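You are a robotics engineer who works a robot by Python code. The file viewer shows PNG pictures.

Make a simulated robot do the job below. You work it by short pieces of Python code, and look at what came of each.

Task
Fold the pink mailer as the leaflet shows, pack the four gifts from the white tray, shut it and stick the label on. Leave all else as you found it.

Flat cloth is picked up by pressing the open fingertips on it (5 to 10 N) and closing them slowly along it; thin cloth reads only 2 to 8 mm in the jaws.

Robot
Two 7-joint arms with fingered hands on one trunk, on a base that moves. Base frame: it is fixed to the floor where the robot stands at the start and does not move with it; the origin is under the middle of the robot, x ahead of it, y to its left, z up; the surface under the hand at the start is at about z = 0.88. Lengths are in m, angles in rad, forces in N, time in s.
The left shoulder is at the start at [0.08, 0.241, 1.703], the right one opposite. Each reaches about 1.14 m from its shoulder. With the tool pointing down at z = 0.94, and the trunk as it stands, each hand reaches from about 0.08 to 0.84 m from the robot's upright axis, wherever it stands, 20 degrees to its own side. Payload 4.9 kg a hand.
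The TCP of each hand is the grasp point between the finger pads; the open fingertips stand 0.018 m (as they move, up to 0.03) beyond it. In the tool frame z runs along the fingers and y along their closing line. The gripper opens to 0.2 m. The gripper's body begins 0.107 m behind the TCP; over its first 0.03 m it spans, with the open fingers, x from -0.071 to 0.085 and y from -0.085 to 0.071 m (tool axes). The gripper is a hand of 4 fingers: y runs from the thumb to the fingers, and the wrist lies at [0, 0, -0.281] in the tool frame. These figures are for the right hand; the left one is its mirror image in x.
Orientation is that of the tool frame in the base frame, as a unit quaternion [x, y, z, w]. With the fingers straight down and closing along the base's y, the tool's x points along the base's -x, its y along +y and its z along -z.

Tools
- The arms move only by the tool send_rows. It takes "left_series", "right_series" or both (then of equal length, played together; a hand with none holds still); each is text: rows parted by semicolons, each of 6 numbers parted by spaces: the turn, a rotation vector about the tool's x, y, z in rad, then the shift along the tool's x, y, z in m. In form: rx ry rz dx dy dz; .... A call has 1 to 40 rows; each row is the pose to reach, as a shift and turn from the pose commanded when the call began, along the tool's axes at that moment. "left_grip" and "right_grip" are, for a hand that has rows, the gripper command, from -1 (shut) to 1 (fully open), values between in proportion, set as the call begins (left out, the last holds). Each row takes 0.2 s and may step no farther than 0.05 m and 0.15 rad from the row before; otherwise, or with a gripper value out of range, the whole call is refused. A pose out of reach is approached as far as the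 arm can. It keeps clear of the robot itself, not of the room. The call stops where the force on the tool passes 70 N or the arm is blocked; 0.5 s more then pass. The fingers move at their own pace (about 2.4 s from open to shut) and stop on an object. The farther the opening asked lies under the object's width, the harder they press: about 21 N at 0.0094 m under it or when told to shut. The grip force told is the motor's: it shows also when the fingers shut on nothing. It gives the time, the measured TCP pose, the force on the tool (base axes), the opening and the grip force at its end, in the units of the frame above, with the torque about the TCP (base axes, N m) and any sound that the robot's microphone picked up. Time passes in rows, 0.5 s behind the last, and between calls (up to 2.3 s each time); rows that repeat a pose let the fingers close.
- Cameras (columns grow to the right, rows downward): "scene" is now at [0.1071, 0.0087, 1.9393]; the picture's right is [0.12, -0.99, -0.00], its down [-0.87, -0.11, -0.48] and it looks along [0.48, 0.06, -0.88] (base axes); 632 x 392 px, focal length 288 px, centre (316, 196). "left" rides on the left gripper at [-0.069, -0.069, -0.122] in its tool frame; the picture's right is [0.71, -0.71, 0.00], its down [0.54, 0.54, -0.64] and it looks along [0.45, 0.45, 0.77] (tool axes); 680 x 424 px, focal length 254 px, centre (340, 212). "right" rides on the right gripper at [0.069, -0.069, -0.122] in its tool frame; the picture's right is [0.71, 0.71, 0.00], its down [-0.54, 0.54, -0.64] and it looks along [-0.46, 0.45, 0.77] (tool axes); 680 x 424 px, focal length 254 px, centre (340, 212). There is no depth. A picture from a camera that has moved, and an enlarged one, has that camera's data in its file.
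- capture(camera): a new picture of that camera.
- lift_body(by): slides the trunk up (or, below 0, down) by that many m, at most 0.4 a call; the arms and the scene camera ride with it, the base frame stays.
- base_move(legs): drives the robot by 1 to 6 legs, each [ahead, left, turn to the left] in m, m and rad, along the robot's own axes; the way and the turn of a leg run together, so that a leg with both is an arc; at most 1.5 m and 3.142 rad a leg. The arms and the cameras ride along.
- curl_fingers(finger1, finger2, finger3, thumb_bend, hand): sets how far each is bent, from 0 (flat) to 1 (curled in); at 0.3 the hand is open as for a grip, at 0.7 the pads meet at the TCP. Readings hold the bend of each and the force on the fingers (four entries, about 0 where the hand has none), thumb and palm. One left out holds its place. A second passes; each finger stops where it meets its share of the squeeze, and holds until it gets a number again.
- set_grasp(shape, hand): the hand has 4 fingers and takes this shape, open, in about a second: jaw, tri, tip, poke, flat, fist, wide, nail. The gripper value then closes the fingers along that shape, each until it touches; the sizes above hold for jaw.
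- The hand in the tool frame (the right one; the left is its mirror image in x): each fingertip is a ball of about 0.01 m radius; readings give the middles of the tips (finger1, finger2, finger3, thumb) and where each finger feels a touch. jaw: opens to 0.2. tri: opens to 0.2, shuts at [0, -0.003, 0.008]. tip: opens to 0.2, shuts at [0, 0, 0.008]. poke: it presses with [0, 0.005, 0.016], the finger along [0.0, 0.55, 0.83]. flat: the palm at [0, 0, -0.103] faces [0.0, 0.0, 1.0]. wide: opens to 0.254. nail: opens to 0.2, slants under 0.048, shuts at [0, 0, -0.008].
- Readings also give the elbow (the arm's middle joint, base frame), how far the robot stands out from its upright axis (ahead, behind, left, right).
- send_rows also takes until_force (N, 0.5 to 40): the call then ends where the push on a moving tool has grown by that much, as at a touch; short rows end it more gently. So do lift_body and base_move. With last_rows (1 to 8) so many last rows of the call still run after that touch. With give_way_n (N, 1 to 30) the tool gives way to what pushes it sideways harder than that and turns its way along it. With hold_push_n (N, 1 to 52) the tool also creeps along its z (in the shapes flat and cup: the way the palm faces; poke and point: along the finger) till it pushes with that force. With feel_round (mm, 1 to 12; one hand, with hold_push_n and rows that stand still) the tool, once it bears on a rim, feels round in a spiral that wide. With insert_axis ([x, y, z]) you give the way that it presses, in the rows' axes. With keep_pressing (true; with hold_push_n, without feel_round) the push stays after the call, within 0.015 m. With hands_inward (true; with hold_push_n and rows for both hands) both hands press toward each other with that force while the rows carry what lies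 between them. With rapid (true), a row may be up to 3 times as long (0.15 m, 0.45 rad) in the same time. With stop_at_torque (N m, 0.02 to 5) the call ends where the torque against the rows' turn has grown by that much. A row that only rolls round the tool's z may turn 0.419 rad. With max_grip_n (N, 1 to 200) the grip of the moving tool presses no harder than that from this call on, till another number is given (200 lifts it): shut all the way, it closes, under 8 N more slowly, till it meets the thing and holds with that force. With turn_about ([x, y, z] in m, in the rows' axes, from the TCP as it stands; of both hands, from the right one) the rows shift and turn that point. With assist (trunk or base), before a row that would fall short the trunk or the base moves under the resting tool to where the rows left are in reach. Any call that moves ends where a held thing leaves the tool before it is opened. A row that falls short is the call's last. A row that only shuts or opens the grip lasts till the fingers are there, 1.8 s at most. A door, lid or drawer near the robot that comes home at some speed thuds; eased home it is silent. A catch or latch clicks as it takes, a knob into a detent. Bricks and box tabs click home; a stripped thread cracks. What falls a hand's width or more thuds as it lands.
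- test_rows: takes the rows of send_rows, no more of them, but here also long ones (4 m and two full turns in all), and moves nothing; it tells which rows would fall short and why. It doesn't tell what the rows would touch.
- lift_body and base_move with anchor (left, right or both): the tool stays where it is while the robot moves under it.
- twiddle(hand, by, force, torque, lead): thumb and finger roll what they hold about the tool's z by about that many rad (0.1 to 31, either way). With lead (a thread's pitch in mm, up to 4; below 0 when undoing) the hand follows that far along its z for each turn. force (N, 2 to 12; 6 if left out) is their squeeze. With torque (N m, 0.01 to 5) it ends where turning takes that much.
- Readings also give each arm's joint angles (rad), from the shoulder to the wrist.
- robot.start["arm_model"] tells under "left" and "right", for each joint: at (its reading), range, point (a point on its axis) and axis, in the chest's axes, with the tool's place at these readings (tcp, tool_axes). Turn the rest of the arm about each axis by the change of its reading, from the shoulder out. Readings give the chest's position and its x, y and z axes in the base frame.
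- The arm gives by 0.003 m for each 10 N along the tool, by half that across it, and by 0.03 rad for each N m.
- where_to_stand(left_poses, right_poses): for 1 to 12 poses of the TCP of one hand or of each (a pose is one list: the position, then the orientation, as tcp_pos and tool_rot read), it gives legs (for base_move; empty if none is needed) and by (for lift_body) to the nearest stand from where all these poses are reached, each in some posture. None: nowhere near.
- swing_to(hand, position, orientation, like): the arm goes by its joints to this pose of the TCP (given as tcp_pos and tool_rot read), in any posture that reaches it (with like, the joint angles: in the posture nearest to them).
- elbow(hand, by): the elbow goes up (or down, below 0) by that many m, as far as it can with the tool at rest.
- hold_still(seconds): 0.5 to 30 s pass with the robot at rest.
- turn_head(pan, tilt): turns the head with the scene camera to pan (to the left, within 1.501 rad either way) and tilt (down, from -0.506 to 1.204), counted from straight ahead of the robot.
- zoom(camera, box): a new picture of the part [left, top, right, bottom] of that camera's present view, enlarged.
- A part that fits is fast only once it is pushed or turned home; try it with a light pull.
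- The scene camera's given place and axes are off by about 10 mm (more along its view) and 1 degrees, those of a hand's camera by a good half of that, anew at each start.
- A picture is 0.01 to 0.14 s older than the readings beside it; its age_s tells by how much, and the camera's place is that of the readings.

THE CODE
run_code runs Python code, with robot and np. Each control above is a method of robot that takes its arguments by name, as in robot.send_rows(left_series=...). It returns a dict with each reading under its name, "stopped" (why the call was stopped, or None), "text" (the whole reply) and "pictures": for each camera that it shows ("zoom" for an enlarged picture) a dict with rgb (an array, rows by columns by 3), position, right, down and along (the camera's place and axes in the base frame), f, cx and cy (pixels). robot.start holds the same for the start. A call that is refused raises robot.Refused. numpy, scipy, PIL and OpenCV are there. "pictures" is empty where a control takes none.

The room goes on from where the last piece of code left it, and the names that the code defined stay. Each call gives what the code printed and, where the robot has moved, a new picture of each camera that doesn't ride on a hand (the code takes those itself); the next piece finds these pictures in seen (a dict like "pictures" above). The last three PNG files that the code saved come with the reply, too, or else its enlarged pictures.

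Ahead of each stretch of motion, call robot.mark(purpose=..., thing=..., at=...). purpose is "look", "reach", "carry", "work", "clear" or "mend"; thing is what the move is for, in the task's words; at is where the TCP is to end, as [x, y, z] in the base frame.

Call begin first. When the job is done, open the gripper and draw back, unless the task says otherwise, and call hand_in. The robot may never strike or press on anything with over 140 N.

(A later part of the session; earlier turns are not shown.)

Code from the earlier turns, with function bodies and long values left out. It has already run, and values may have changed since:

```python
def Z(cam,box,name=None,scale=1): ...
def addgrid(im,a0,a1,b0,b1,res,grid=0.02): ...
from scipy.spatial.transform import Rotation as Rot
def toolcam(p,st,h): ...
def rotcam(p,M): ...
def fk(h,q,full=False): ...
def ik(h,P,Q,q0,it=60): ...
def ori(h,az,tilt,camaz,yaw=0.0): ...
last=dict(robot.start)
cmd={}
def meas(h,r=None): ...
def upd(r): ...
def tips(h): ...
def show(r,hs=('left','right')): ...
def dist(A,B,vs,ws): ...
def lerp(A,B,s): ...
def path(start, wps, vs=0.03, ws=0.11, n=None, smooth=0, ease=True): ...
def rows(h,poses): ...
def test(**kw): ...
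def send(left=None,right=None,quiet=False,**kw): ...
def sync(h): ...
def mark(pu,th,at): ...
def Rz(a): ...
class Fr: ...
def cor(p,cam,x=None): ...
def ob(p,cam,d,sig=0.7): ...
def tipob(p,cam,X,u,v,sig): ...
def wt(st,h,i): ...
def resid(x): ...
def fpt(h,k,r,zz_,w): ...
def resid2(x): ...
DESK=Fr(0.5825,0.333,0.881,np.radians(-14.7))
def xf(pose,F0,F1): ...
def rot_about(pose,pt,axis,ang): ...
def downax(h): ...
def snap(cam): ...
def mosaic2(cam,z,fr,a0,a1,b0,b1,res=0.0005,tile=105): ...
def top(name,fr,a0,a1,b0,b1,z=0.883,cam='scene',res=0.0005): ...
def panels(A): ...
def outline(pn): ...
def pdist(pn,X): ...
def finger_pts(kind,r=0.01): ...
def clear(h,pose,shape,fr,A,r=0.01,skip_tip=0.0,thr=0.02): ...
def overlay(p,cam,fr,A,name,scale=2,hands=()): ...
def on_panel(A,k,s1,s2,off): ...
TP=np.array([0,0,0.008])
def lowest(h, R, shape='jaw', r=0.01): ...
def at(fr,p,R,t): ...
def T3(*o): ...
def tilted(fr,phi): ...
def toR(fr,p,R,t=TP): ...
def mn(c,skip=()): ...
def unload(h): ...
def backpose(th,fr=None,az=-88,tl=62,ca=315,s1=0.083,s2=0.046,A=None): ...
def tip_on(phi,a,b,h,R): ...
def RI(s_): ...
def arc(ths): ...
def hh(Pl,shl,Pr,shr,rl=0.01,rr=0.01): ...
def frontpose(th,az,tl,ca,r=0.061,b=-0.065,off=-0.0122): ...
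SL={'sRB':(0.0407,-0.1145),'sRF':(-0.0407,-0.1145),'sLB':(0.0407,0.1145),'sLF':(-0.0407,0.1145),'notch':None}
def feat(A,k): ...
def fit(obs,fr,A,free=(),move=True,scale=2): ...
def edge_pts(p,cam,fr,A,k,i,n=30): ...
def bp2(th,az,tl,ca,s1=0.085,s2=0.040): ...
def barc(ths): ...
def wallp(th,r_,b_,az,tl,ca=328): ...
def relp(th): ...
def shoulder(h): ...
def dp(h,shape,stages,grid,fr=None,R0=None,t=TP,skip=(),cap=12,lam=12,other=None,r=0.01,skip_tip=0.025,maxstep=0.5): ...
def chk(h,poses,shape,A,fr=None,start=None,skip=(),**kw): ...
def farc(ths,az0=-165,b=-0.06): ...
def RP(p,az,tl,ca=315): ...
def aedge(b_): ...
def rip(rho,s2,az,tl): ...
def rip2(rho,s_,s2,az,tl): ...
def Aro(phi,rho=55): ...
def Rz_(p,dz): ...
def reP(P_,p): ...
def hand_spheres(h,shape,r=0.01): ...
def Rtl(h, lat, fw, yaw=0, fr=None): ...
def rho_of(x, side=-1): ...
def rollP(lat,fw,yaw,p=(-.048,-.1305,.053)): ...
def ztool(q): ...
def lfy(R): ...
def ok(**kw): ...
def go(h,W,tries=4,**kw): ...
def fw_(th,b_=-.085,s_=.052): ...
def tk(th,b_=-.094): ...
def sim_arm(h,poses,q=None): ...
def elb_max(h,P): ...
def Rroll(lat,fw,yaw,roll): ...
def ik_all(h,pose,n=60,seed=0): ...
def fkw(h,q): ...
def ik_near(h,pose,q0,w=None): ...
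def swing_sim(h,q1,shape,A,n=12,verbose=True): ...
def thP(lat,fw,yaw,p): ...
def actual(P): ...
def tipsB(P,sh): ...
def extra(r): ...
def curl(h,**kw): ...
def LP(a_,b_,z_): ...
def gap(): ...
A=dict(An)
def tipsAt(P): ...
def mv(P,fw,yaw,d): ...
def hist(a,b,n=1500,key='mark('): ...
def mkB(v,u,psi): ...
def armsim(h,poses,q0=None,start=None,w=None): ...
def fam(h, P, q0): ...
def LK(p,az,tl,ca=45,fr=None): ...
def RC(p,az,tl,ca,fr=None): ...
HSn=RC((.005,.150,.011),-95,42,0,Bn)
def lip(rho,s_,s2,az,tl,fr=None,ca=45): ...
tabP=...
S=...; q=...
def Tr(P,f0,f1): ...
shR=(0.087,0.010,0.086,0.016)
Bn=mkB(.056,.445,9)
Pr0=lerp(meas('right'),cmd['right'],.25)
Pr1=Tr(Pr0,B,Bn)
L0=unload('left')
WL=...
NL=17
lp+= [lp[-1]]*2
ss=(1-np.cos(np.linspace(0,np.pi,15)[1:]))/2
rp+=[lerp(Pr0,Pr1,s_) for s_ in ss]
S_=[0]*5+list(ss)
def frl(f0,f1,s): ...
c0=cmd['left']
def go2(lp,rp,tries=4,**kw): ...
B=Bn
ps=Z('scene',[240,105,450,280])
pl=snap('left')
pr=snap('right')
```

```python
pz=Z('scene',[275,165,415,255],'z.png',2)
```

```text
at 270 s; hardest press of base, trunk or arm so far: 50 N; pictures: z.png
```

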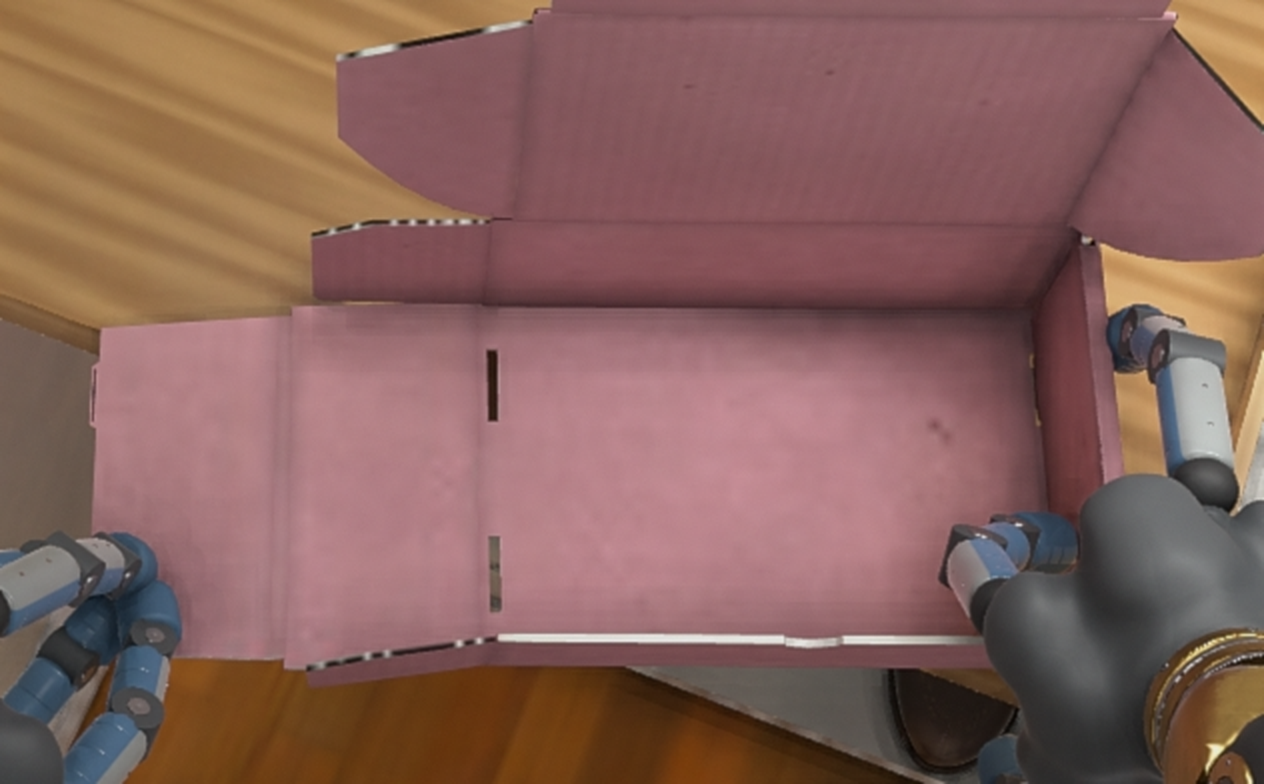

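```python
print(SL)
obs=[(pz,'scene',{'sLF':(495,573),'sLB':(492,385),('LO',2):(292,307),('LO',1):(285,669),('LI',2):(101,329),('lid',2):(535,14),('lid',1):(1175,18),('F',2):(498,638),('DL',5):(337,57),('BL',3):(313,235),('FL',3):(306,668),('B',2):(492,221)})]
B2,A2=fit(obs,B,dict(A,DL=0,LO=0),free=('B','lid','F','LO','LI','FL','BL','DL'))
overlay(pz,'scene',B2,A2,'z.png');overlay(pl,'left',B2,A2,'l.png');overlay(pr,'right',B2,A2,'r.png')
print(B2.l(tips('right')).round(4),B2.l(tips('left')).round(4))
```

```text
{'sRB': (0.0407, -0.1145), 'sRF': (-0.0407, -0.1145), 'sLB': (0.0407, 0.1145), 'sLF': (-0.0407, 0.1145), 'notch': None}
fit [ 0.0407 -0.4416  0.0015] yaw 21.7 {'B': 87.6, 'lid': 2.5, 'F': 74.9, 'LO': -2.2, 'LI': 0.5, 'FL': -8.3, 'BL': -2.8, 'DL': -0.0} rms 1.80
[[-0.1088 -0.0926 -0.0237]
 [-0.0414 -0.1035  0.0363]
 [ 0.0241 -0.1298  0.0792]
 [-0.0433 -0.1287  0.0256]] [[-0.0555  0.2585  0.001 ]
 [-0.0445  0.2659  0.0072]
 [-0.0432  0.2755 -0.001 ]
 [-0.0553  0.2695 -0.0045]]
at 270 s; hardest press of base, trunk or arm so far: 50 N; pictures: z.png, l.png, r.png
```

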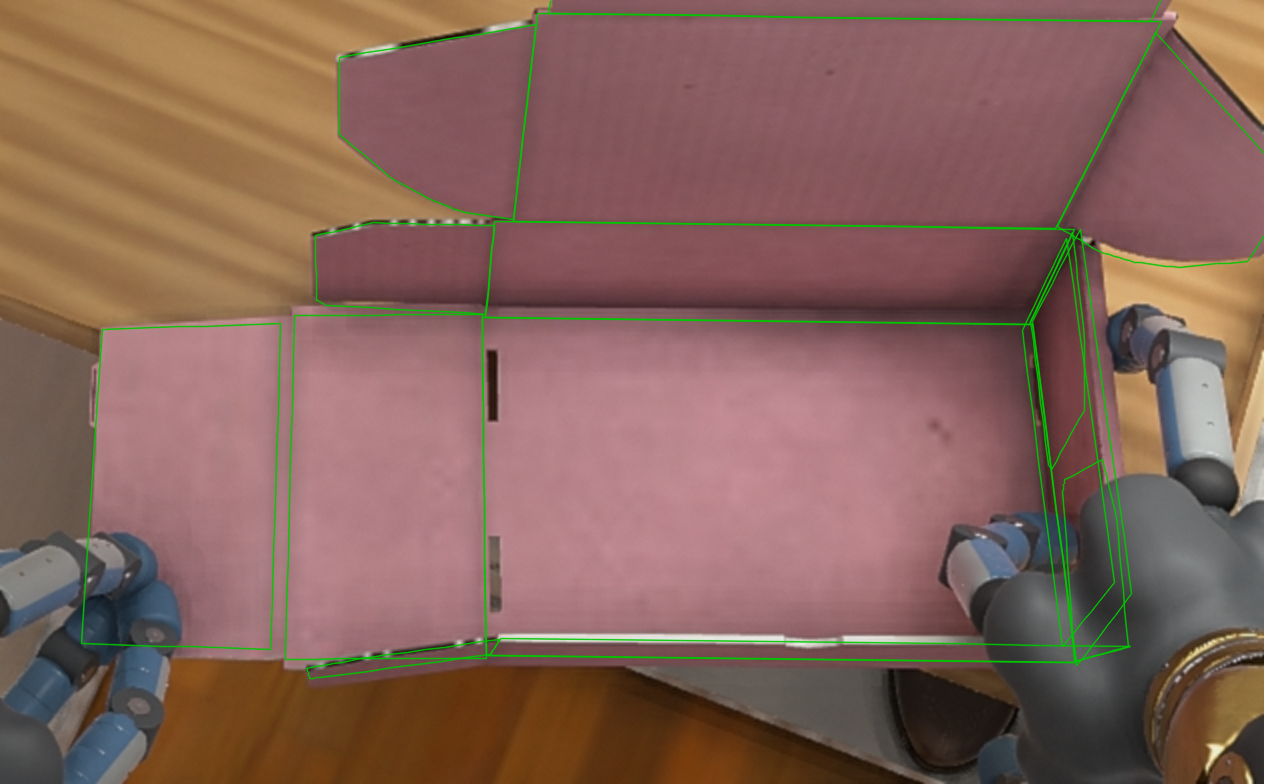

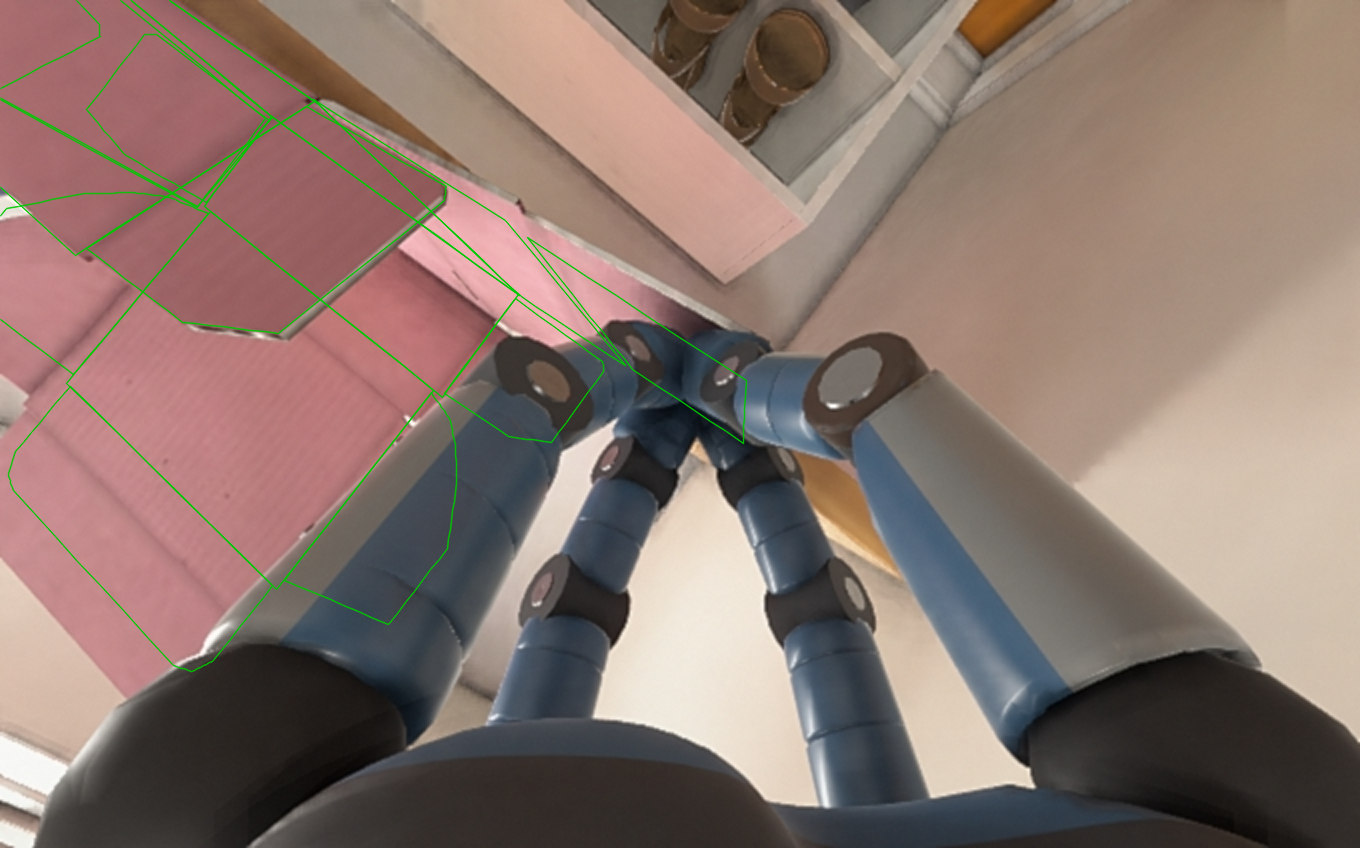

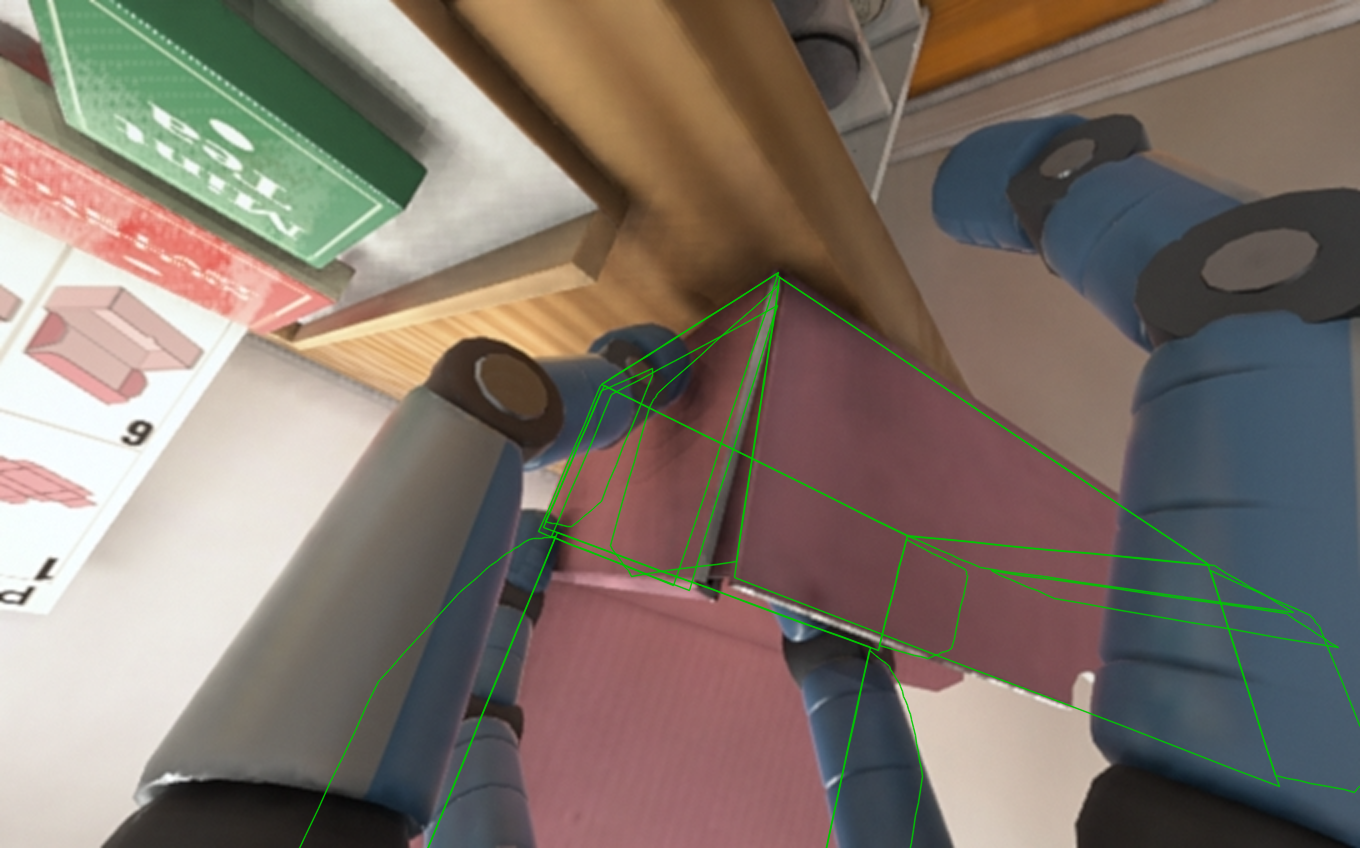

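```python
B=B2;A.update(B=84.5,F=82,lid=-1,FL=-8,BL=-6)
pc=tips('right')[[1,3]].mean(0)
def turnB(B,pt,deg):
    M=Rot.from_euler('z',deg,degrees=True).as_matrix();o=pt+M@(B.o-pt);return Fr(o[0],o[1],B.o[2],B.yaw+np.radians(deg))
B3=turnB(B,pc,-11.5);print(DESK.l(B3.o),np.degrees(B3.yaw-DESK.yaw))
print(B.l(cmd['left'][0]+cmd['left'][1]@TP))
def earP(fr,a_):return LK((a_,.158,.038),155,57,45,fr)
for a_ in(-.115,-.11,-.107,-.104):print(a_,clear('left',earP(B,a_),'jaw',B,A))
W1=[LK((-.062,.266,.028),143,56,45),LK((-.112,.235,.038),148,57,45),earP(B,-.122)]
p1=path(cmd['left'],W1,vs=.022,smooth=1)
chk('left',p1,'jaw',A)
ang=np.r_[0,-11.5*(1-np.cos(np.linspace(0,np.pi,9)[1:]))/2]
p2=[earP(turnB(B,pc,x),-.107) for x in ang]
W3=[earP(B3,-.125),LK((-.135,.215,.02),155,56,45,B3),LK((-.125,.255,-.012),155,56,45,B3)]
p3=path(p2[-1],W3,vs=.025,smooth=1)
chk('left',p3,'jaw',A,fr=B3,start=p2[-1])
lp=p1+p2+p3
Rr=lambda x:rot_about(cmd['right'],pc,[0,0,1],np.radians(x))
rp=[Rr(-3*(i+1)/len(p1)) for i in range(len(p1))]+[Rr(-3+x) for x in ang]
print(len(lp),[clear('right',p_,shR,B,{},thr=.03).get(k) for p_ in(rp[0],rp[-1]) for k in('desk','tray')])
print(ok(left=lp,right=rp+[rp[-1]]*len(p3)))
```

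```text
[ 0.06538961 -0.44337056  0.0015    ] 10.247079088620382
[-0.05268844  0.26749037  0.        ]
-0.115 {'FL': 8}
-0.11 {'FL': 3}
-0.107 {'FL': 1}
-0.104 {'FL': -2}
left -12LI -6LI 6LI 18LI 25FL 11FL 6FL 8FL 13FL
left 3FL 12FL 18FL 22FL 30 30 30
25 [14, 8, 14, 11]
every row is in reach
at 270 s; hardest press of base, trunk or arm so far: 50 N; pictures: scene
```

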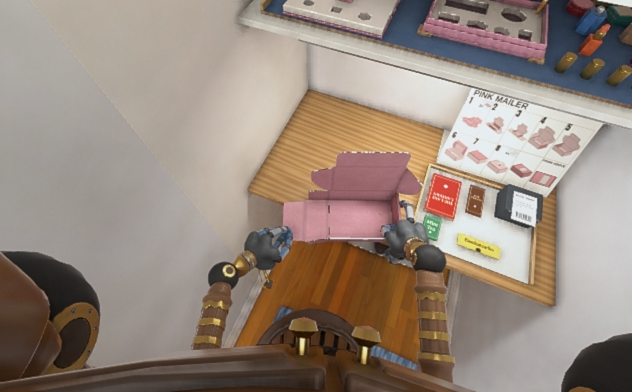

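```python
mark('mend','pink mailer: turn it back onto the desk',p2[-1][0])
r=go2(lp,rp)
B=B3
print(B.l(tips('right')).round(4))
pz=Z('scene',[275,160,415,250]);overlay(pz,'scene',B,A,'z.png')
pl=snap('left');pr=snap('right');overlay(pl,'left',B,A,'l.png');overlay(pr,'right',B,A,'r.png')
```

```text
t 274.0 stopped: stopped in row 1 (left hand): the arm was blocked (forearm on something outside); the commanded pose is now the measured one
  | left joints allow a turn about the tool's z of: [4.887, -2.967]
  | right joints allow a turn about the tool's z of: [0.698, -3.142]
  | the left forearm leant on something, up to 23 N
  | hardest press of base, trunk or arm so far: 50 N
  | stops so far: 3
  | stopped in row 1 (left hand): the arm was blocked (forearm on something outside); the commanded pose is now the measured one
  left tcp [0.4192, 0.1572, 0.8868] F [-0.5, -0.3, 1.4] M [-0.02, -0.04, -0.01] w 0.0 ff [0.0, 0.0, 0.1, 0.0, 0.0, 0.0] q [-0.822, -0.684, 0.326, 1.85, 0.414, -0.236, -0.222] elb [-0.1136, 0.4386, 1.2335] dcmd [0. 0. 0.]
  right tcp [0.476, -0.2221, 0.9189] F [0.0, -0.4, -0.1] M [-0.08, 0.06, 0.06] w 0.0736 ff [0.0, 9.3, 0.1, 0.0, 8.9, 0.0] q [-0.07, -0.456, 0.066, 2.023, 0.117, -0.916, -1.506] elb [-0.1041, -0.2513, 1.185] dcmd [0. 0. 0.]
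[[-0.1136 -0.1087 -0.0224]
 [-0.0461 -0.1053  0.0356]
 [ 0.0239 -0.1181  0.0809]
 [-0.0425 -0.13    0.0272]]
at 274 s; hardest press of base, trunk or arm so far: 50 N; pictures: scene, z.png, l.png, r.png
```

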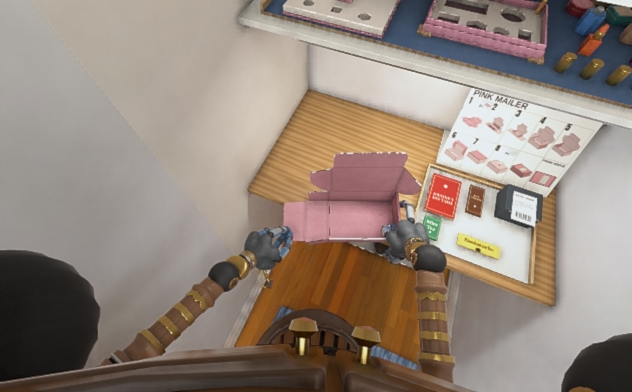

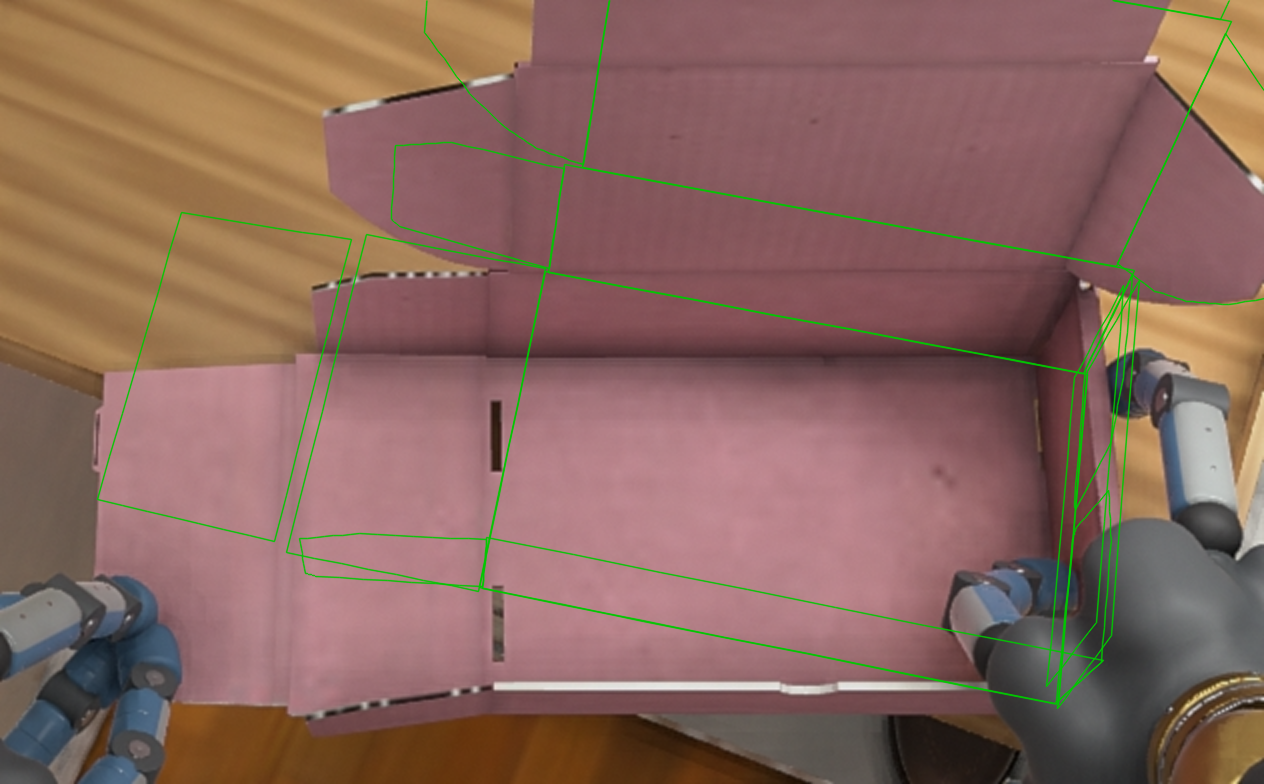

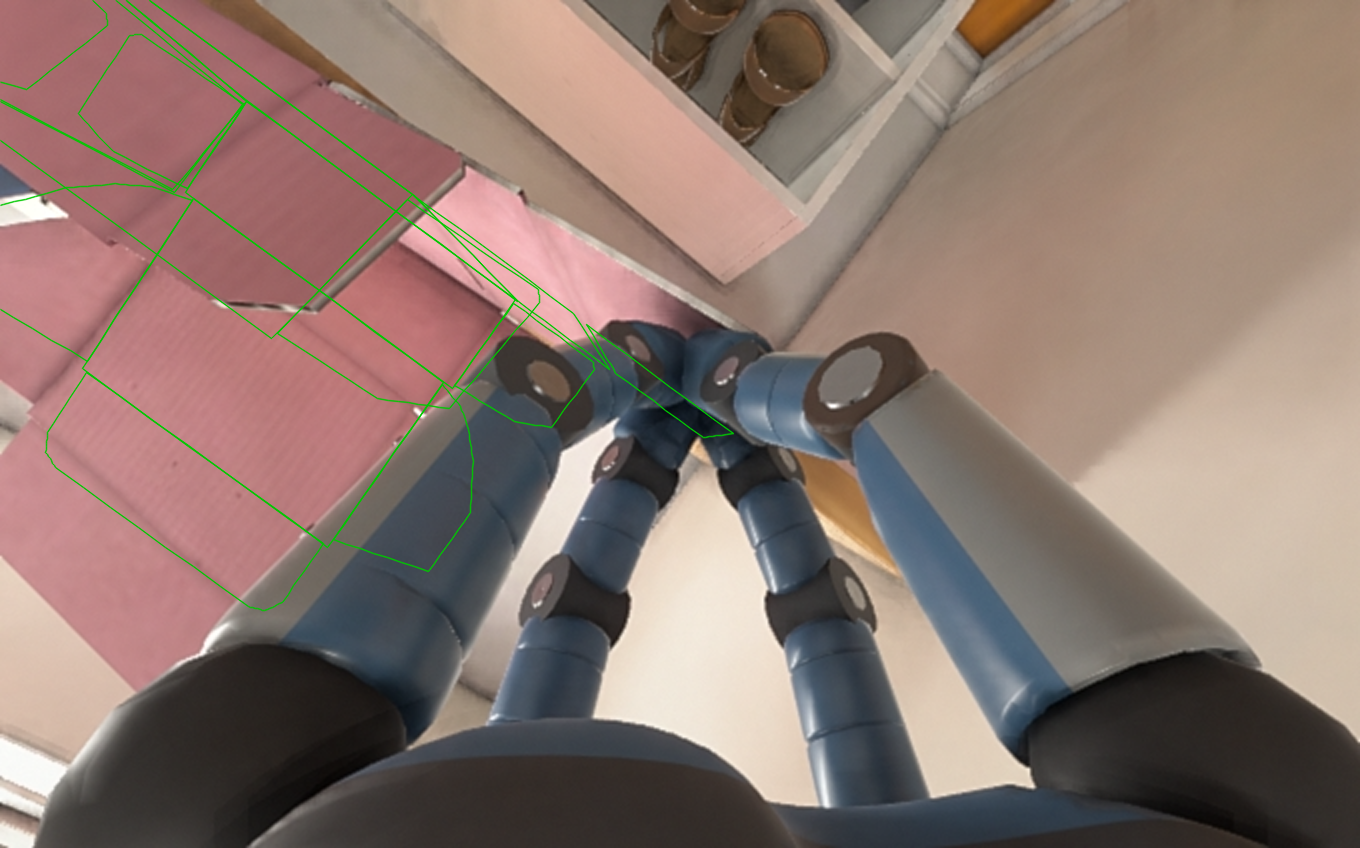

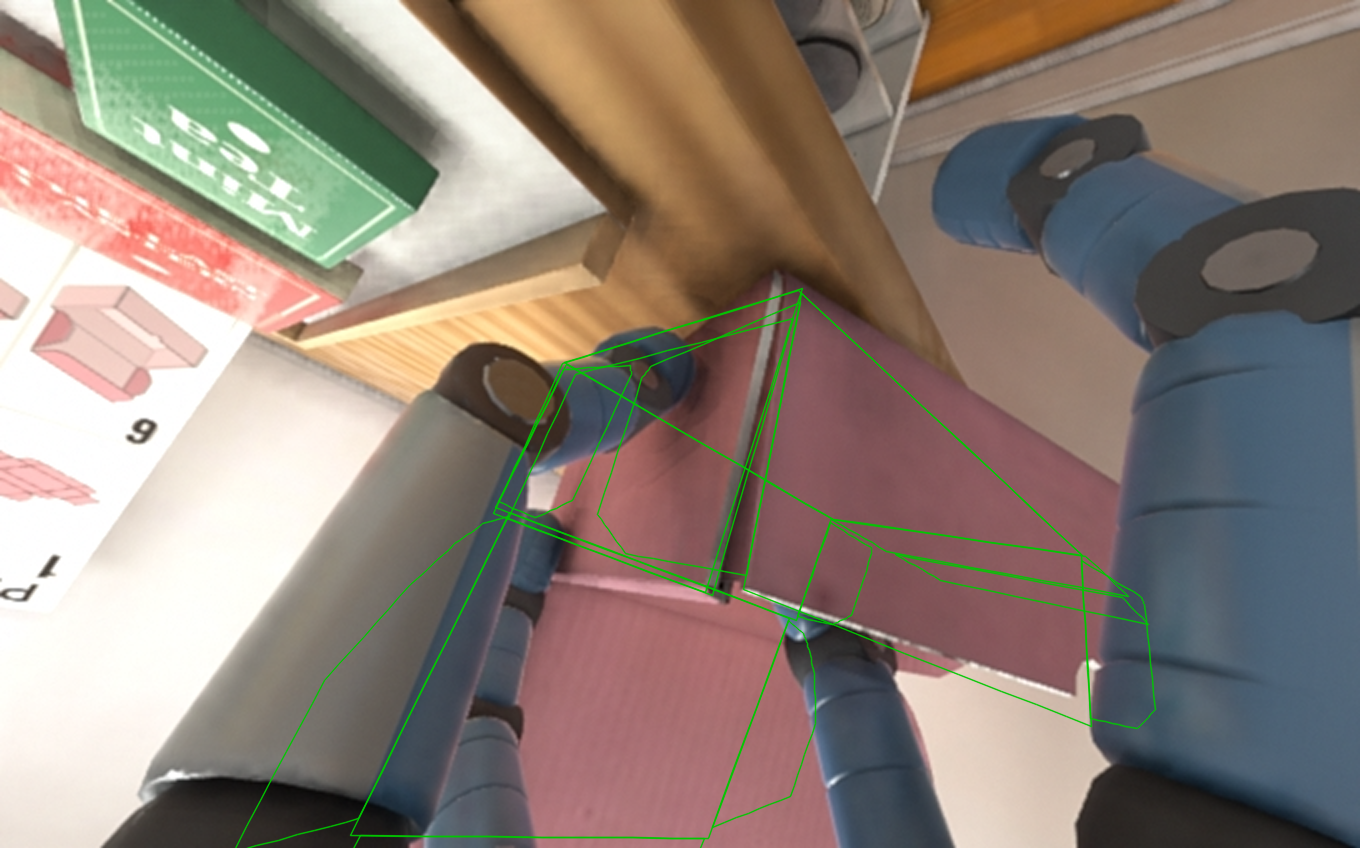

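```python
B=B2
print(last['chest position'],DESK.l(np.array(last['left_elbow'])).round(3),last['trunk travel left (down, up)'])
print(robot.test_rows(left_series=rows('left',p1))['text'])
KL={'now':meas('left'),'ear':earP(B2,-.122),'P0':lip(-6,.052,-.052,150,56,B3),'P1':lip(114,.052,-.052,138,51,B3),
 'E':toR(B3,(0,.175,.045),Rtl('left',0,8,0,B3)),
 'W0':toR(B3,(-.055,.19,-.02),Rtl('left',50,25,0,B3),np.array([0,-.11,.008])),'W1':toR(B3,(-.035,.13,.045),Rtl('left',48,35,0,B3),np.array([0,-.06,.008])),'R':toR(B3,(-.035,.13,.045),Rtl('left',4,38,0,B3),np.array([0,-.014,.008]))}
KR={'now':meas('right'),'HS':RC((.005,.150,.011),-95,42,0,B3),'HB':RC((.01,-.03,.012),-95,30,0,B3)}
c_now=list(last['chest position'])
def stand(dx,dy,dz):
    last['chest position']=list(np.array(c_now)+[dx,dy,dz]);print('== stand',dx,dy,dz,'shoulder u',DESK.l(shoulder('left')).round(2))
    for h,K,q in(('left',KL,[0.096,-0.581,0.028,1.85,0.995,-0.663,-1.276]),('right',KR,last['right_joint angles'])):
        for k,P in K.items():
            q0=np.array(q);q0[2]=0;q,e=ik_near(h,P,q0,[.3,.3,3,.3,.3,.3,.3]);E=fkw(h,q)[1][3];W_=fkw(h,q)[1][5]
            print(' ',h,k,q.round(2),'e%.3f'%e,'elb chest',(E-last['chest position']).round(2),'u',round(-DESK.l(E)[1],2),'wr',(W_-last['chest position']).round(2))
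    last['chest position']=c_now
stand(0,0,0);stand(-.11,-.05,0);stand(0,0,.12);stand(-.08,-.05,.06)
```

```text
[-0.0294, 0.0056, 1.6033] [-0.7   -0.074  0.352] [-0.622, 0.218]
every row is in reach
left fingertips at the last pose, as now bent (base frame): [[0.371, 0.03, 0.923], [0.378, 0.04, 0.927], [0.376, 0.05, 0.919], [0.367, 0.04, 0.916]]
== stand 0 0 0 shoulder u [-0.5  -0.22  0.72]
  left now [ 0.15 -0.57  0.    1.85  0.98 -0.69 -1.29] e0.000 elb chest [-0.13  0.21 -0.4 ] u 0.3 wr [ 0.25  0.27 -0.56]
  left ear [-0.76 -0.63 -0.08  1.95 -0.91 -0.57  1.08] e0.000 elb chest [-0.09  0.4  -0.39] u 0.11 wr [ 0.17  0.11 -0.53]
  left P0 [-1.86 -0.91  0.55  1.69 -0.97 -0.45  1.83] e0.000 elb chest [ 0.19  0.55 -0.3 ] u -0.11 wr [ 0.33  0.28 -0.58]
  left P1 [-1.86 -0.94  0.69  1.9  -0.12 -0.39  0.88] e0.000 elb chest [ 0.2   0.56 -0.29] u -0.12 wr [ 0.37  0.24 -0.48]
  left E [-0.39  0.09  0.01  1.7  -0.04 -1.66 -1.28] e0.000 elb chest [ 0.15  0.21 -0.44] u 0.23 wr [ 0.54  0.06 -0.39]
  left W0 [-0.03 -0.24  0.    1.78  0.94 -1.33 -1.97] e0.000 elb chest [ 0.01  0.24 -0.44] u 0.23 wr [ 0.42  0.23 -0.5 ]
  left W1 [-0.13 -0.25 -0.    1.83  0.92 -1.14 -2.01] e0.000 elb chest [ 0.01  0.25 -0.44] u 0.23 wr [ 0.42  0.2  -0.48]
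  left R [-0.62 -0.23 -0.01  1.89 -0.3  -1.06 -0.98] e0.000 elb chest [ 0.02  0.28 -0.44] u 0.2 wr [ 0.36  0.03 -0.45]
  right now [ 0.04 -0.45  0.    2.02  0.12 -0.93 -1.57] e0.000 elb chest [-0.08 -0.24 -0.42] u 0.72 wr [ 0.34 -0.25 -0.46]
  right HS [-0.17  0.05 -0.    1.5   0.71 -1.33 -2.1 ] e0.000 elb chest [ 0.14 -0.23 -0.44] u 0.66 wr [ 0.55 -0.15 -0.49]
  right HB [ 0.1   0.03  0.    1.61  0.52 -1.6  -2.26] e0.000 elb chest [ 0.13 -0.25 -0.45] u 0.68 wr [ 0.55 -0.29 -0.46]
== stand -0.11 -0.05 0 shoulder u [-0.59 -0.3   0.72]
  left now [ 0.26 -0.32  0.    1.7   0.93 -0.83 -1.26] e0.000 elb chest [-0.02  0.21 -0.44] u 0.35 wr [ 0.36  0.32 -0.56]
  left ear [-0.27 -0.51 -0.06  1.89 -0.06 -0.4   0.04] e0.000 elb chest [-0.1   0.29 -0.41] u 0.3 wr [ 0.28  0.16 -0.53]
  left P0 [ 0.22 -0.13  0.01  1.48  0.96 -0.84 -1.31] e0.000 elb chest [ 0.06  0.24 -0.45] u 0.3 wr [ 0.44  0.33 -0.58]
  left P1 [ 0.12 -0.1  -0.    1.69  0.77 -1.1  -1.12] e0.000 elb chest [ 0.07  0.24 -0.45] u 0.3 wr [ 0.48  0.29 -0.48]
  left E [-0.23  0.3  -0.01  1.43 -0.02 -1.59 -1.42] e0.000 elb chest [ 0.24  0.2  -0.41] u 0.29 wr [ 0.65  0.11 -0.39]
  left W0 [ 0.09  0.01  0.    1.54  0.94 -1.42 -2.04] e0.000 elb chest [ 0.12  0.25 -0.45] u 0.28 wr [ 0.53  0.28 -0.5 ]
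  left W1 [ 0.01 -0.01 -0.    1.6   0.95 -1.26 -2.09] e0.000 elb chest [ 0.11  0.24 -0.45] u 0.29 wr [ 0.53  0.25 -0.48]
  left R [-0.38 -0.07 -0.    1.74 -0.13 -1.02 -1.26] e0.000 elb chest [ 0.09  0.24 -0.45] u 0.3 wr [ 0.47  0.08 -0.45]
  right now [-0.11 -0.19 -0.    1.82  0.01 -0.98 -1.38] e0.000 elb chest [ 0.03 -0.25 -0.45] u 0.78 wr [ 0.45 -0.2  -0.46]
  right HS [-0.23  0.34 -0.    1.12  0.71 -1.23 -2.13] e0.000 elb chest [ 0.26 -0.2  -0.41] u 0.67 wr [ 0.66 -0.1  -0.49]
  right HB [-0.01  0.29  0.    1.29  0.52 -1.49 -2.2 ] e0.000 elb chest [ 0.24 -0.24 -0.42] u 0.72 wr [ 0.66 -0.24 -0.46]
== stand 0 0 0.12 shoulder u [-0.5  -0.22  0.84]
  left now [ 0.16 -0.44  0.    1.44  1.31 -0.58 -1.71] e0.000 elb chest [-0.07  0.22 -0.42] u 0.28 wr [ 0.25  0.27 -0.68]
  left ear [ 0.11 -0.61 -0.32  1.57  1.07 -0.04 -1.31] e0.000 elb chest [-0.14  0.2  -0.39] u 0.31 wr [ 0.17  0.11 -0.65]
  left P0 [ 0.13 -0.25  0.    1.26  1.31 -0.62 -1.72] e0.000 elb chest [ 0.01  0.23 -0.44] u 0.25 wr [ 0.33  0.28 -0.7 ]
  left P1 [-0.   -0.29 -0.    1.55  0.9  -0.8  -1.31] e0.000 elb chest [-0.01  0.24 -0.44] u 0.24 wr [ 0.37  0.24 -0.6 ]
  left E [-0.38  0.1  -0.    1.4  -0.04 -1.37 -1.27] e0.000 elb chest [ 0.16  0.21 -0.44] u 0.23 wr [ 0.54  0.06 -0.51]
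  left W0 [-0.03 -0.17  0.    1.42  1.02 -1.16 -2.23] e0.000 elb chest [ 0.04  0.24 -0.45] u 0.23 wr [ 0.42  0.23 -0.62]
  left W1 [-0.13 -0.19 -0.    1.48  1.06 -0.98 -2.29] e0.000 elb chest [ 0.03  0.25 -0.45] u 0.23 wr [ 0.42  0.2  -0.6 ]
  left R [-0.62 -0.19 -0.01  1.56 -0.38 -0.79 -0.86] e0.000 elb chest [ 0.04  0.27 -0.45] u 0.2 wr [ 0.36  0.03 -0.57]
  right now [ 0.03 -0.38  0.    1.68  0.16 -0.65 -1.62] e0.000 elb chest [-0.05 -0.24 -0.43] u 0.71 wr [ 0.34 -0.25 -0.58]
  right HS [-0.18  0.14 -0.    1.1   0.79 -1.1  -2.33] e0.000 elb chest [ 0.18 -0.22 -0.44] u 0.64 wr [ 0.55 -0.15 -0.61]
  right HB [ 0.1   0.08  0.    1.26  0.54 -1.34 -2.41] e0.000 elb chest [ 0.16 -0.25 -0.44] u 0.67 wr [ 0.55 -0.29 -0.58]
== stand -0.08 -0.05 0.06 shoulder u [-0.56 -0.29  0.78]
  left now [ 0.29 -0.33  0.    1.55  1.07 -0.77 -1.47] e0.000 elb chest [-0.03  0.21 -0.44] u 0.34 wr [ 0.33  0.32 -0.62]
  left ear [-0.14 -0.52 -0.13  1.74  0.06 -0.24 -0.14] e0.000 elb chest [-0.11  0.26 -0.41] u 0.32 wr [ 0.25  0.16 -0.59]
  left P0 [ 0.24 -0.14  0.01  1.33  1.09 -0.78 -1.51] e0.000 elb chest [ 0.06  0.24 -0.45] u 0.3 wr [ 0.41  0.33 -0.64]
  left P1 [ 0.13 -0.15 -0.    1.59  0.84 -1.01 -1.25] e0.000 elb chest [ 0.05  0.24 -0.45] u 0.3 wr [ 0.45  0.29 -0.54]
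  left E [-0.24  0.23 -0.    1.38 -0.02 -1.47 -1.41] e0.000 elb chest [ 0.21  0.21 -0.43] u 0.29 wr [ 0.62  0.11 -0.45]
  left W0 [ 0.09 -0.03  0.    1.44  0.97 -1.34 -2.16] e0.000 elb chest [ 0.1   0.24 -0.45] u 0.28 wr [ 0.5   0.28 -0.56]
  left W1 [ 0.01 -0.06 -0.    1.5   0.99 -1.18 -2.22] e0.000 elb chest [ 0.09  0.24 -0.45] u 0.28 wr [ 0.5   0.25 -0.54]
  left R [-0.4  -0.12 -0.01  1.65 -0.17 -0.88 -1.2 ] e0.000 elb chest [ 0.06  0.25 -0.45] u 0.29 wr [ 0.44  0.08 -0.51]
  right now [-0.11 -0.24 -0.    1.72  0.01 -0.82 -1.37] e0.000 elb chest [ 0.01 -0.25 -0.44] u 0.78 wr [ 0.42 -0.2  -0.52]
  right HS [-0.24  0.31 -0.    1.02  0.75 -1.12 -2.21] e0.000 elb chest [ 0.25 -0.2  -0.41] u 0.67 wr [ 0.63 -0.1  -0.55]
  right HB [-0.01  0.24  0.    1.21  0.52 -1.38 -2.27] e0.000 elb chest [ 0.22 -0.24 -0.42] u 0.72 wr [ 0.63 -0.24 -0.52]
at 274 s; hardest press of base, trunk or arm so far: 50 N; pictures: scene
```

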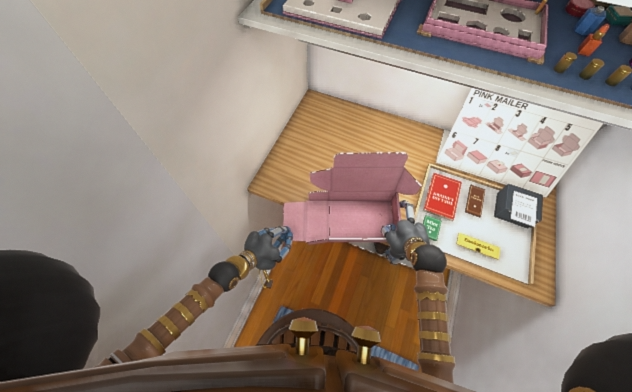

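```python
mark('mend','give the left arm room, away from the wall',cmd['left'][0])
r=upd(robot.base_move(legs=[[-0.11,-0.05,0]],anchor='both'))
for h in('left','right'):print(h,((meas(h)[0]-cmd[h][0])*1000).round(1))
show(r);print(r['robot x, y, heading'],r['chest position'],DESK.l(np.array(r['left_elbow'])).round(3),DESK.l(np.array(r['right_elbow'])).round(3))
```

```text
left [-0.8  2.3 -0.1]
right [-2.   0.3  0.5]
t 277.0 stopped: None
  | the left forearm leant on something, up to 36 N
  | hardest press of base, trunk or arm so far: 50 N
  | stops so far: 3
  left tcp [0.4184, 0.1595, 0.8867] F [0.4, 0.3, 0.8] M [0.0, -0.03, 0.03] w 0.0 ff [0.0, 0.0, 0.0, 0.0, 0.0, 0.0] q [-1.216, -0.644, 0.686, 1.707, 0.62, -0.244, -0.23] elb [-0.1201, 0.4326, 1.2281] dcmd [-0.8  2.3 -0.1]
  right tcp [0.474, -0.2218, 0.9194] F [-0.6, -0.3, 0.4] M [-0.1, 0.01, 0.02] w 0.0736 ff [0.0, 8.4, 0.0, 0.0, 9.0, 0.1] q [-0.091, -0.202, -0.014, 1.838, 0.012, -0.977, -1.388] elb [-0.1081, -0.2868, 1.1575] dcmd [-2.   0.3  0.5]
[-0.1378, -0.0445, 0.002] [-0.1379, -0.0434, 1.6033] [-0.705 -0.082  0.347] [-0.511 -0.775  0.276]
at 277 s; hardest press of base, trunk or arm so far: 50 N; pictures: scene
```

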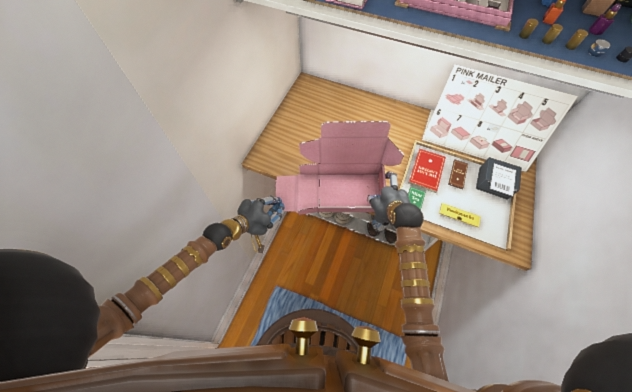

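```python
mark('mend','take the left elbow off the wall',cmd['left'][0])
r=upd(robot.elbow(hand='left',by=-0.065));show(r)
print(DESK.l(np.array(r['left_elbow'])).round(3),np.array(r['left_elbow'])-r['chest position'])
```

```text
t 279.5 stopped: None
  | hardest press of base, trunk or arm so far: 50 N
  | stops so far: 3
  left tcp [0.4184, 0.1591, 0.8869] F [0.5, -0.5, 1.3] M [0.01, 0.01, 0.0] w 0.0 ff [0.0, 0.0, 0.1, 0.0, 0.0, 0.0] q [-0.459, -0.394, 0.44, 1.709, 0.983, -0.609, -1.033] elb [-0.1768, 0.2752, 1.1764] dcmd [-0.8  1.9  0.1]
  right tcp [0.4736, -0.2224, 0.9207] F [-0.1, 0.2, -1.1] M [-0.07, 0.0, 0.0] w 0.0736 ff [0.0, 8.7, 0.0, 0.0, 8.7, 0.0] q [-0.091, -0.206, -0.014, 1.845, 0.012, -0.983, -1.386] elb [-0.1088, -0.2873, 1.1575] dcmd [-2.4 -0.3  1.8]
[-0.72  -0.249  0.295] [-0.0391  0.32   -0.4278]
at 279 s; hardest press of base, trunk or arm so far: 50 N; pictures: scene
```

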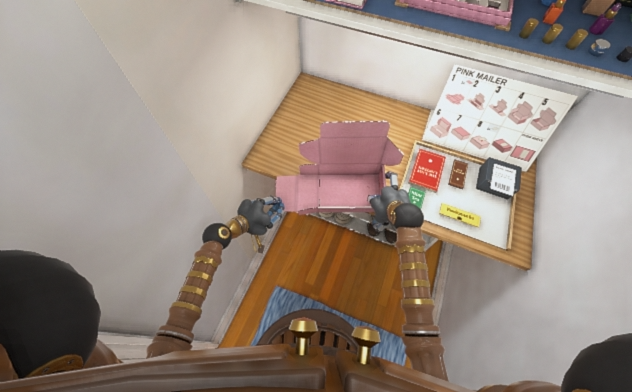

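```python
sync('left');sync('right')
pz=Z('scene',[270,130,400,220]);overlay(pz,'scene',B,A,'z.png')
pc=tips('right')[[1,3]].mean(0);print(B.l(tips('right')).round(4),B.l(tips('left')).round(4))
B3=turnB(B,pc,-11.5);print(DESK.l(B3.o),np.degrees(B3.yaw-DESK.yaw))
def earP(fr,a_,az=140):return LK((a_,.160,.042),az,50,45,fr)
for a_ in(-.115,-.11,-.107,-.104):print(a_,clear('left',earP(B,a_),'jaw',B,A),clear('left',earP(B3,a_,150),'jaw',B3,A))
def arm(h,pp,start=None,q0=None):
    o=armsim(h,pp,q0,start);c=np.array(last['chest position'])
    Q=np.array([x[0] for x in o]);E=np.array([DESK.w(*x[2]) for x in o])-c;W_=np.array([DESK.w(*x[3]) for x in o])-c
    print(h,'err %.4f'%max(x[1] for x in o),'j6',Q[:,5].min().round(2),Q[:,5].max().round(2),'j7',Q[:,6].min().round(2),Q[:,6].max().round(2),'j5',Q[:,4].min().round(2),Q[:,4].max().round(2),'j4min',Q[:,3].min().round(2),'elb x>',E[:,0].min().round(2),'|y|>',np.abs(E[:,1]).min().round(2),'u',np.round([min(-x[2][1] for x in o),max(-x[2][1] for x in o)],2),'wrist x>',W_[:,0].min().round(2),'wrist u',np.round([min(-x[3][1] for x in o),max(-x[3][1] for x in o)],2))
    return Q[-1]
```

```text
[[-0.1131 -0.0945 -0.0206]
 [-0.0463 -0.1048  0.0374]
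 [ 0.0197 -0.1313  0.0827]
 [-0.0477 -0.1297  0.029 ]] [[-0.0562  0.2601  0.0012]
 [-0.0461  0.2668  0.0059]
 [-0.0447  0.2779 -0.0023]
 [-0.056   0.2712 -0.0042]]
[ 0.0658737  -0.44420579  0.0015    ] 10.247079088620382
-0.115 {'FL': 5} {'FL': 7}
-0.11 {'FL': 0} {'FL': 2}
-0.107 {'FL': -3} {'FL': -1}
-0.104 {'FL': -6} {'FL': -4}
at 279 s; hardest press of base, trunk or arm so far: 50 N; pictures: z.png
```

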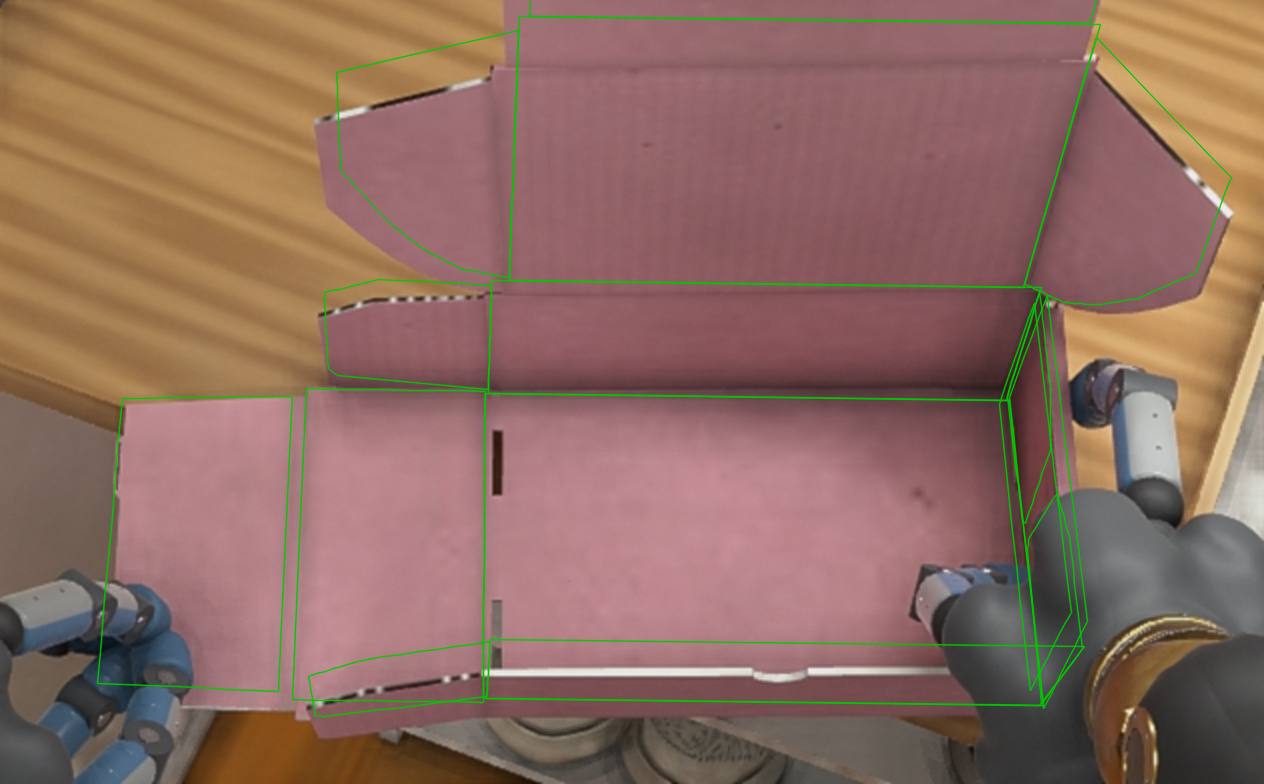

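```python
W1=[LK((-.064,.268,.03),141,55,45),LK((-.112,.24,.042),140,52,45),earP(B,-.128,140)]
p1=path(cmd['left'],W1,vs=.022,smooth=1)
chk('left',p1,'jaw',A)
ang=np.r_[0,-11.5*(1-np.cos(np.linspace(0,np.pi,9)[1:]))/2]
p2=[earP(turnB(B,pc,x),-.109,140-x*.87) for x in ang]
W3=[earP(B3,-.127,150),LK((-.135,.215,.02),150,54,45,B3),LK((-.125,.255,-.012),150,56,45,B3)]
p3=path(p2[-1],W3,vs=.025,smooth=1)
chk('left',p3,'jaw',A,fr=B3,start=p2[-1])
lp=p1+p2+p3
Rr=lambda x,dz:Rz_(rot_about(cmd['right'],pc,[0,0,1],np.radians(x)),dz)
rp=[Rr(-3*(i+1)/len(p1),-.003*min(1,(i+1)/4)) for i in range(len(p1))]+[Rr(-3+x,-.003) for x in ang]
arm('left',lp);arm('right',rp)
print(len(lp),[clear('right',p_,shR,B,{},thr=.03).get(k) for p_ in(rp[0],rp[-1]) for k in('desk','tray')])
print(ok(left=lp,right=rp+[rp[-1]]*len(p3)))
```

```text
left -11LI -5LI 8LI 21LI 27FL 13FL 9FL 11FL 15FL
left 4FL 12FL 19FL 22FL 30 30 30
left err 0.0000 j6 -0.77 -0.67 j7 -1.21 -0.58 j5 0.47 1.06 j4min 1.63 elb x> -0.09 |y|> 0.28 u [0.25 0.29] wrist x> 0.32 wrist u [0.13 0.26]
right err 0.0000 j6 -1.01 -0.98 j7 -1.17 -0.97 j5 -0.26 -0.13 j4min 1.81 elb x> 0.03 |y|> 0.24 u [0.77 0.77] wrist x> 0.44 wrist u [0.59 0.61]
25 [17, 11, 16, 12]
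every row is in reach
at 279 s; hardest press of base, trunk or arm so far: 50 N; pictures: scene
```

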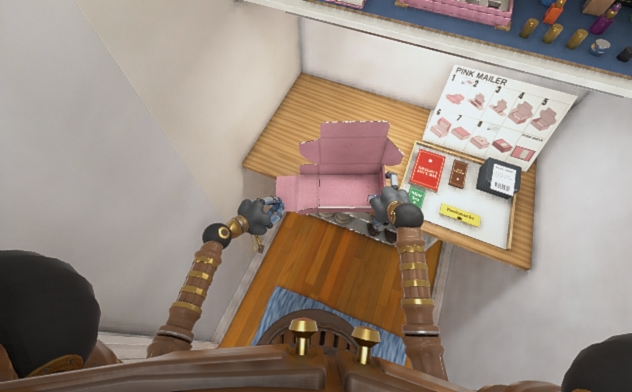

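```python
mark('mend','pink mailer: turn it back onto the desk',p2[-1][0])
r=go2(lp,rp)
if r['stopped'] is None:B=B3
print(B.l(tips('right')).round(4),DESK.l(np.array(r['left_elbow'])).round(3))
pz=Z('scene',[270,125,400,215]);overlay(pz,'scene',B,A,'z.png')
pl=snap('left');pr=snap('right');overlay(pl,'left',B,A,'l.png');overlay(pr,'right',B,A,'r.png')
```

```text
t 284.8 stopped: None
  | left joints allow a turn about the tool's z of: [4.887, -4.363]
  | right joints allow a turn about the tool's z of: [5.585, -2.094]
  | hardest press of base, trunk or arm so far: 50 N
  | stops so far: 3
  left tcp [0.4248, 0.1534, 0.8759] F [0.6, -0.4, 0.5] M [0.01, -0.01, 0.02] w 0.0 ff [0.0, 0.0, 0.0, 0.0, 0.0, 0.0] q [-0.4, -0.344, 0.438, 1.649, 1.056, -0.696, -1.185] elb [-0.1629, 0.2589, 1.1718] dcmd [ 1.6 -0.9  0.9]
  right tcp [0.4764, -0.2209, 0.918] F [0.1, -0.4, -0.5] M [-0.05, 0.03, 0.03] w 0.0736 ff [0.0, 8.1, 0.0, 0.1, 8.0, 0.0] q [-0.08, -0.187, -0.122, 1.819, -0.26, -1.014, -0.977] elb [-0.0998, -0.2853, 1.1559] dcmd [1.6 0.7 0.3]
[[-0.1104 -0.0908 -0.0233]
 [-0.0435 -0.1037  0.0355]
 [ 0.0206 -0.1335  0.0801]
 [-0.0463 -0.127   0.0269]] [-0.702 -0.261  0.291]
at 285 s; hardest press of base, trunk or arm so far: 50 N; pictures: scene, z.png, l.png, r.png
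```

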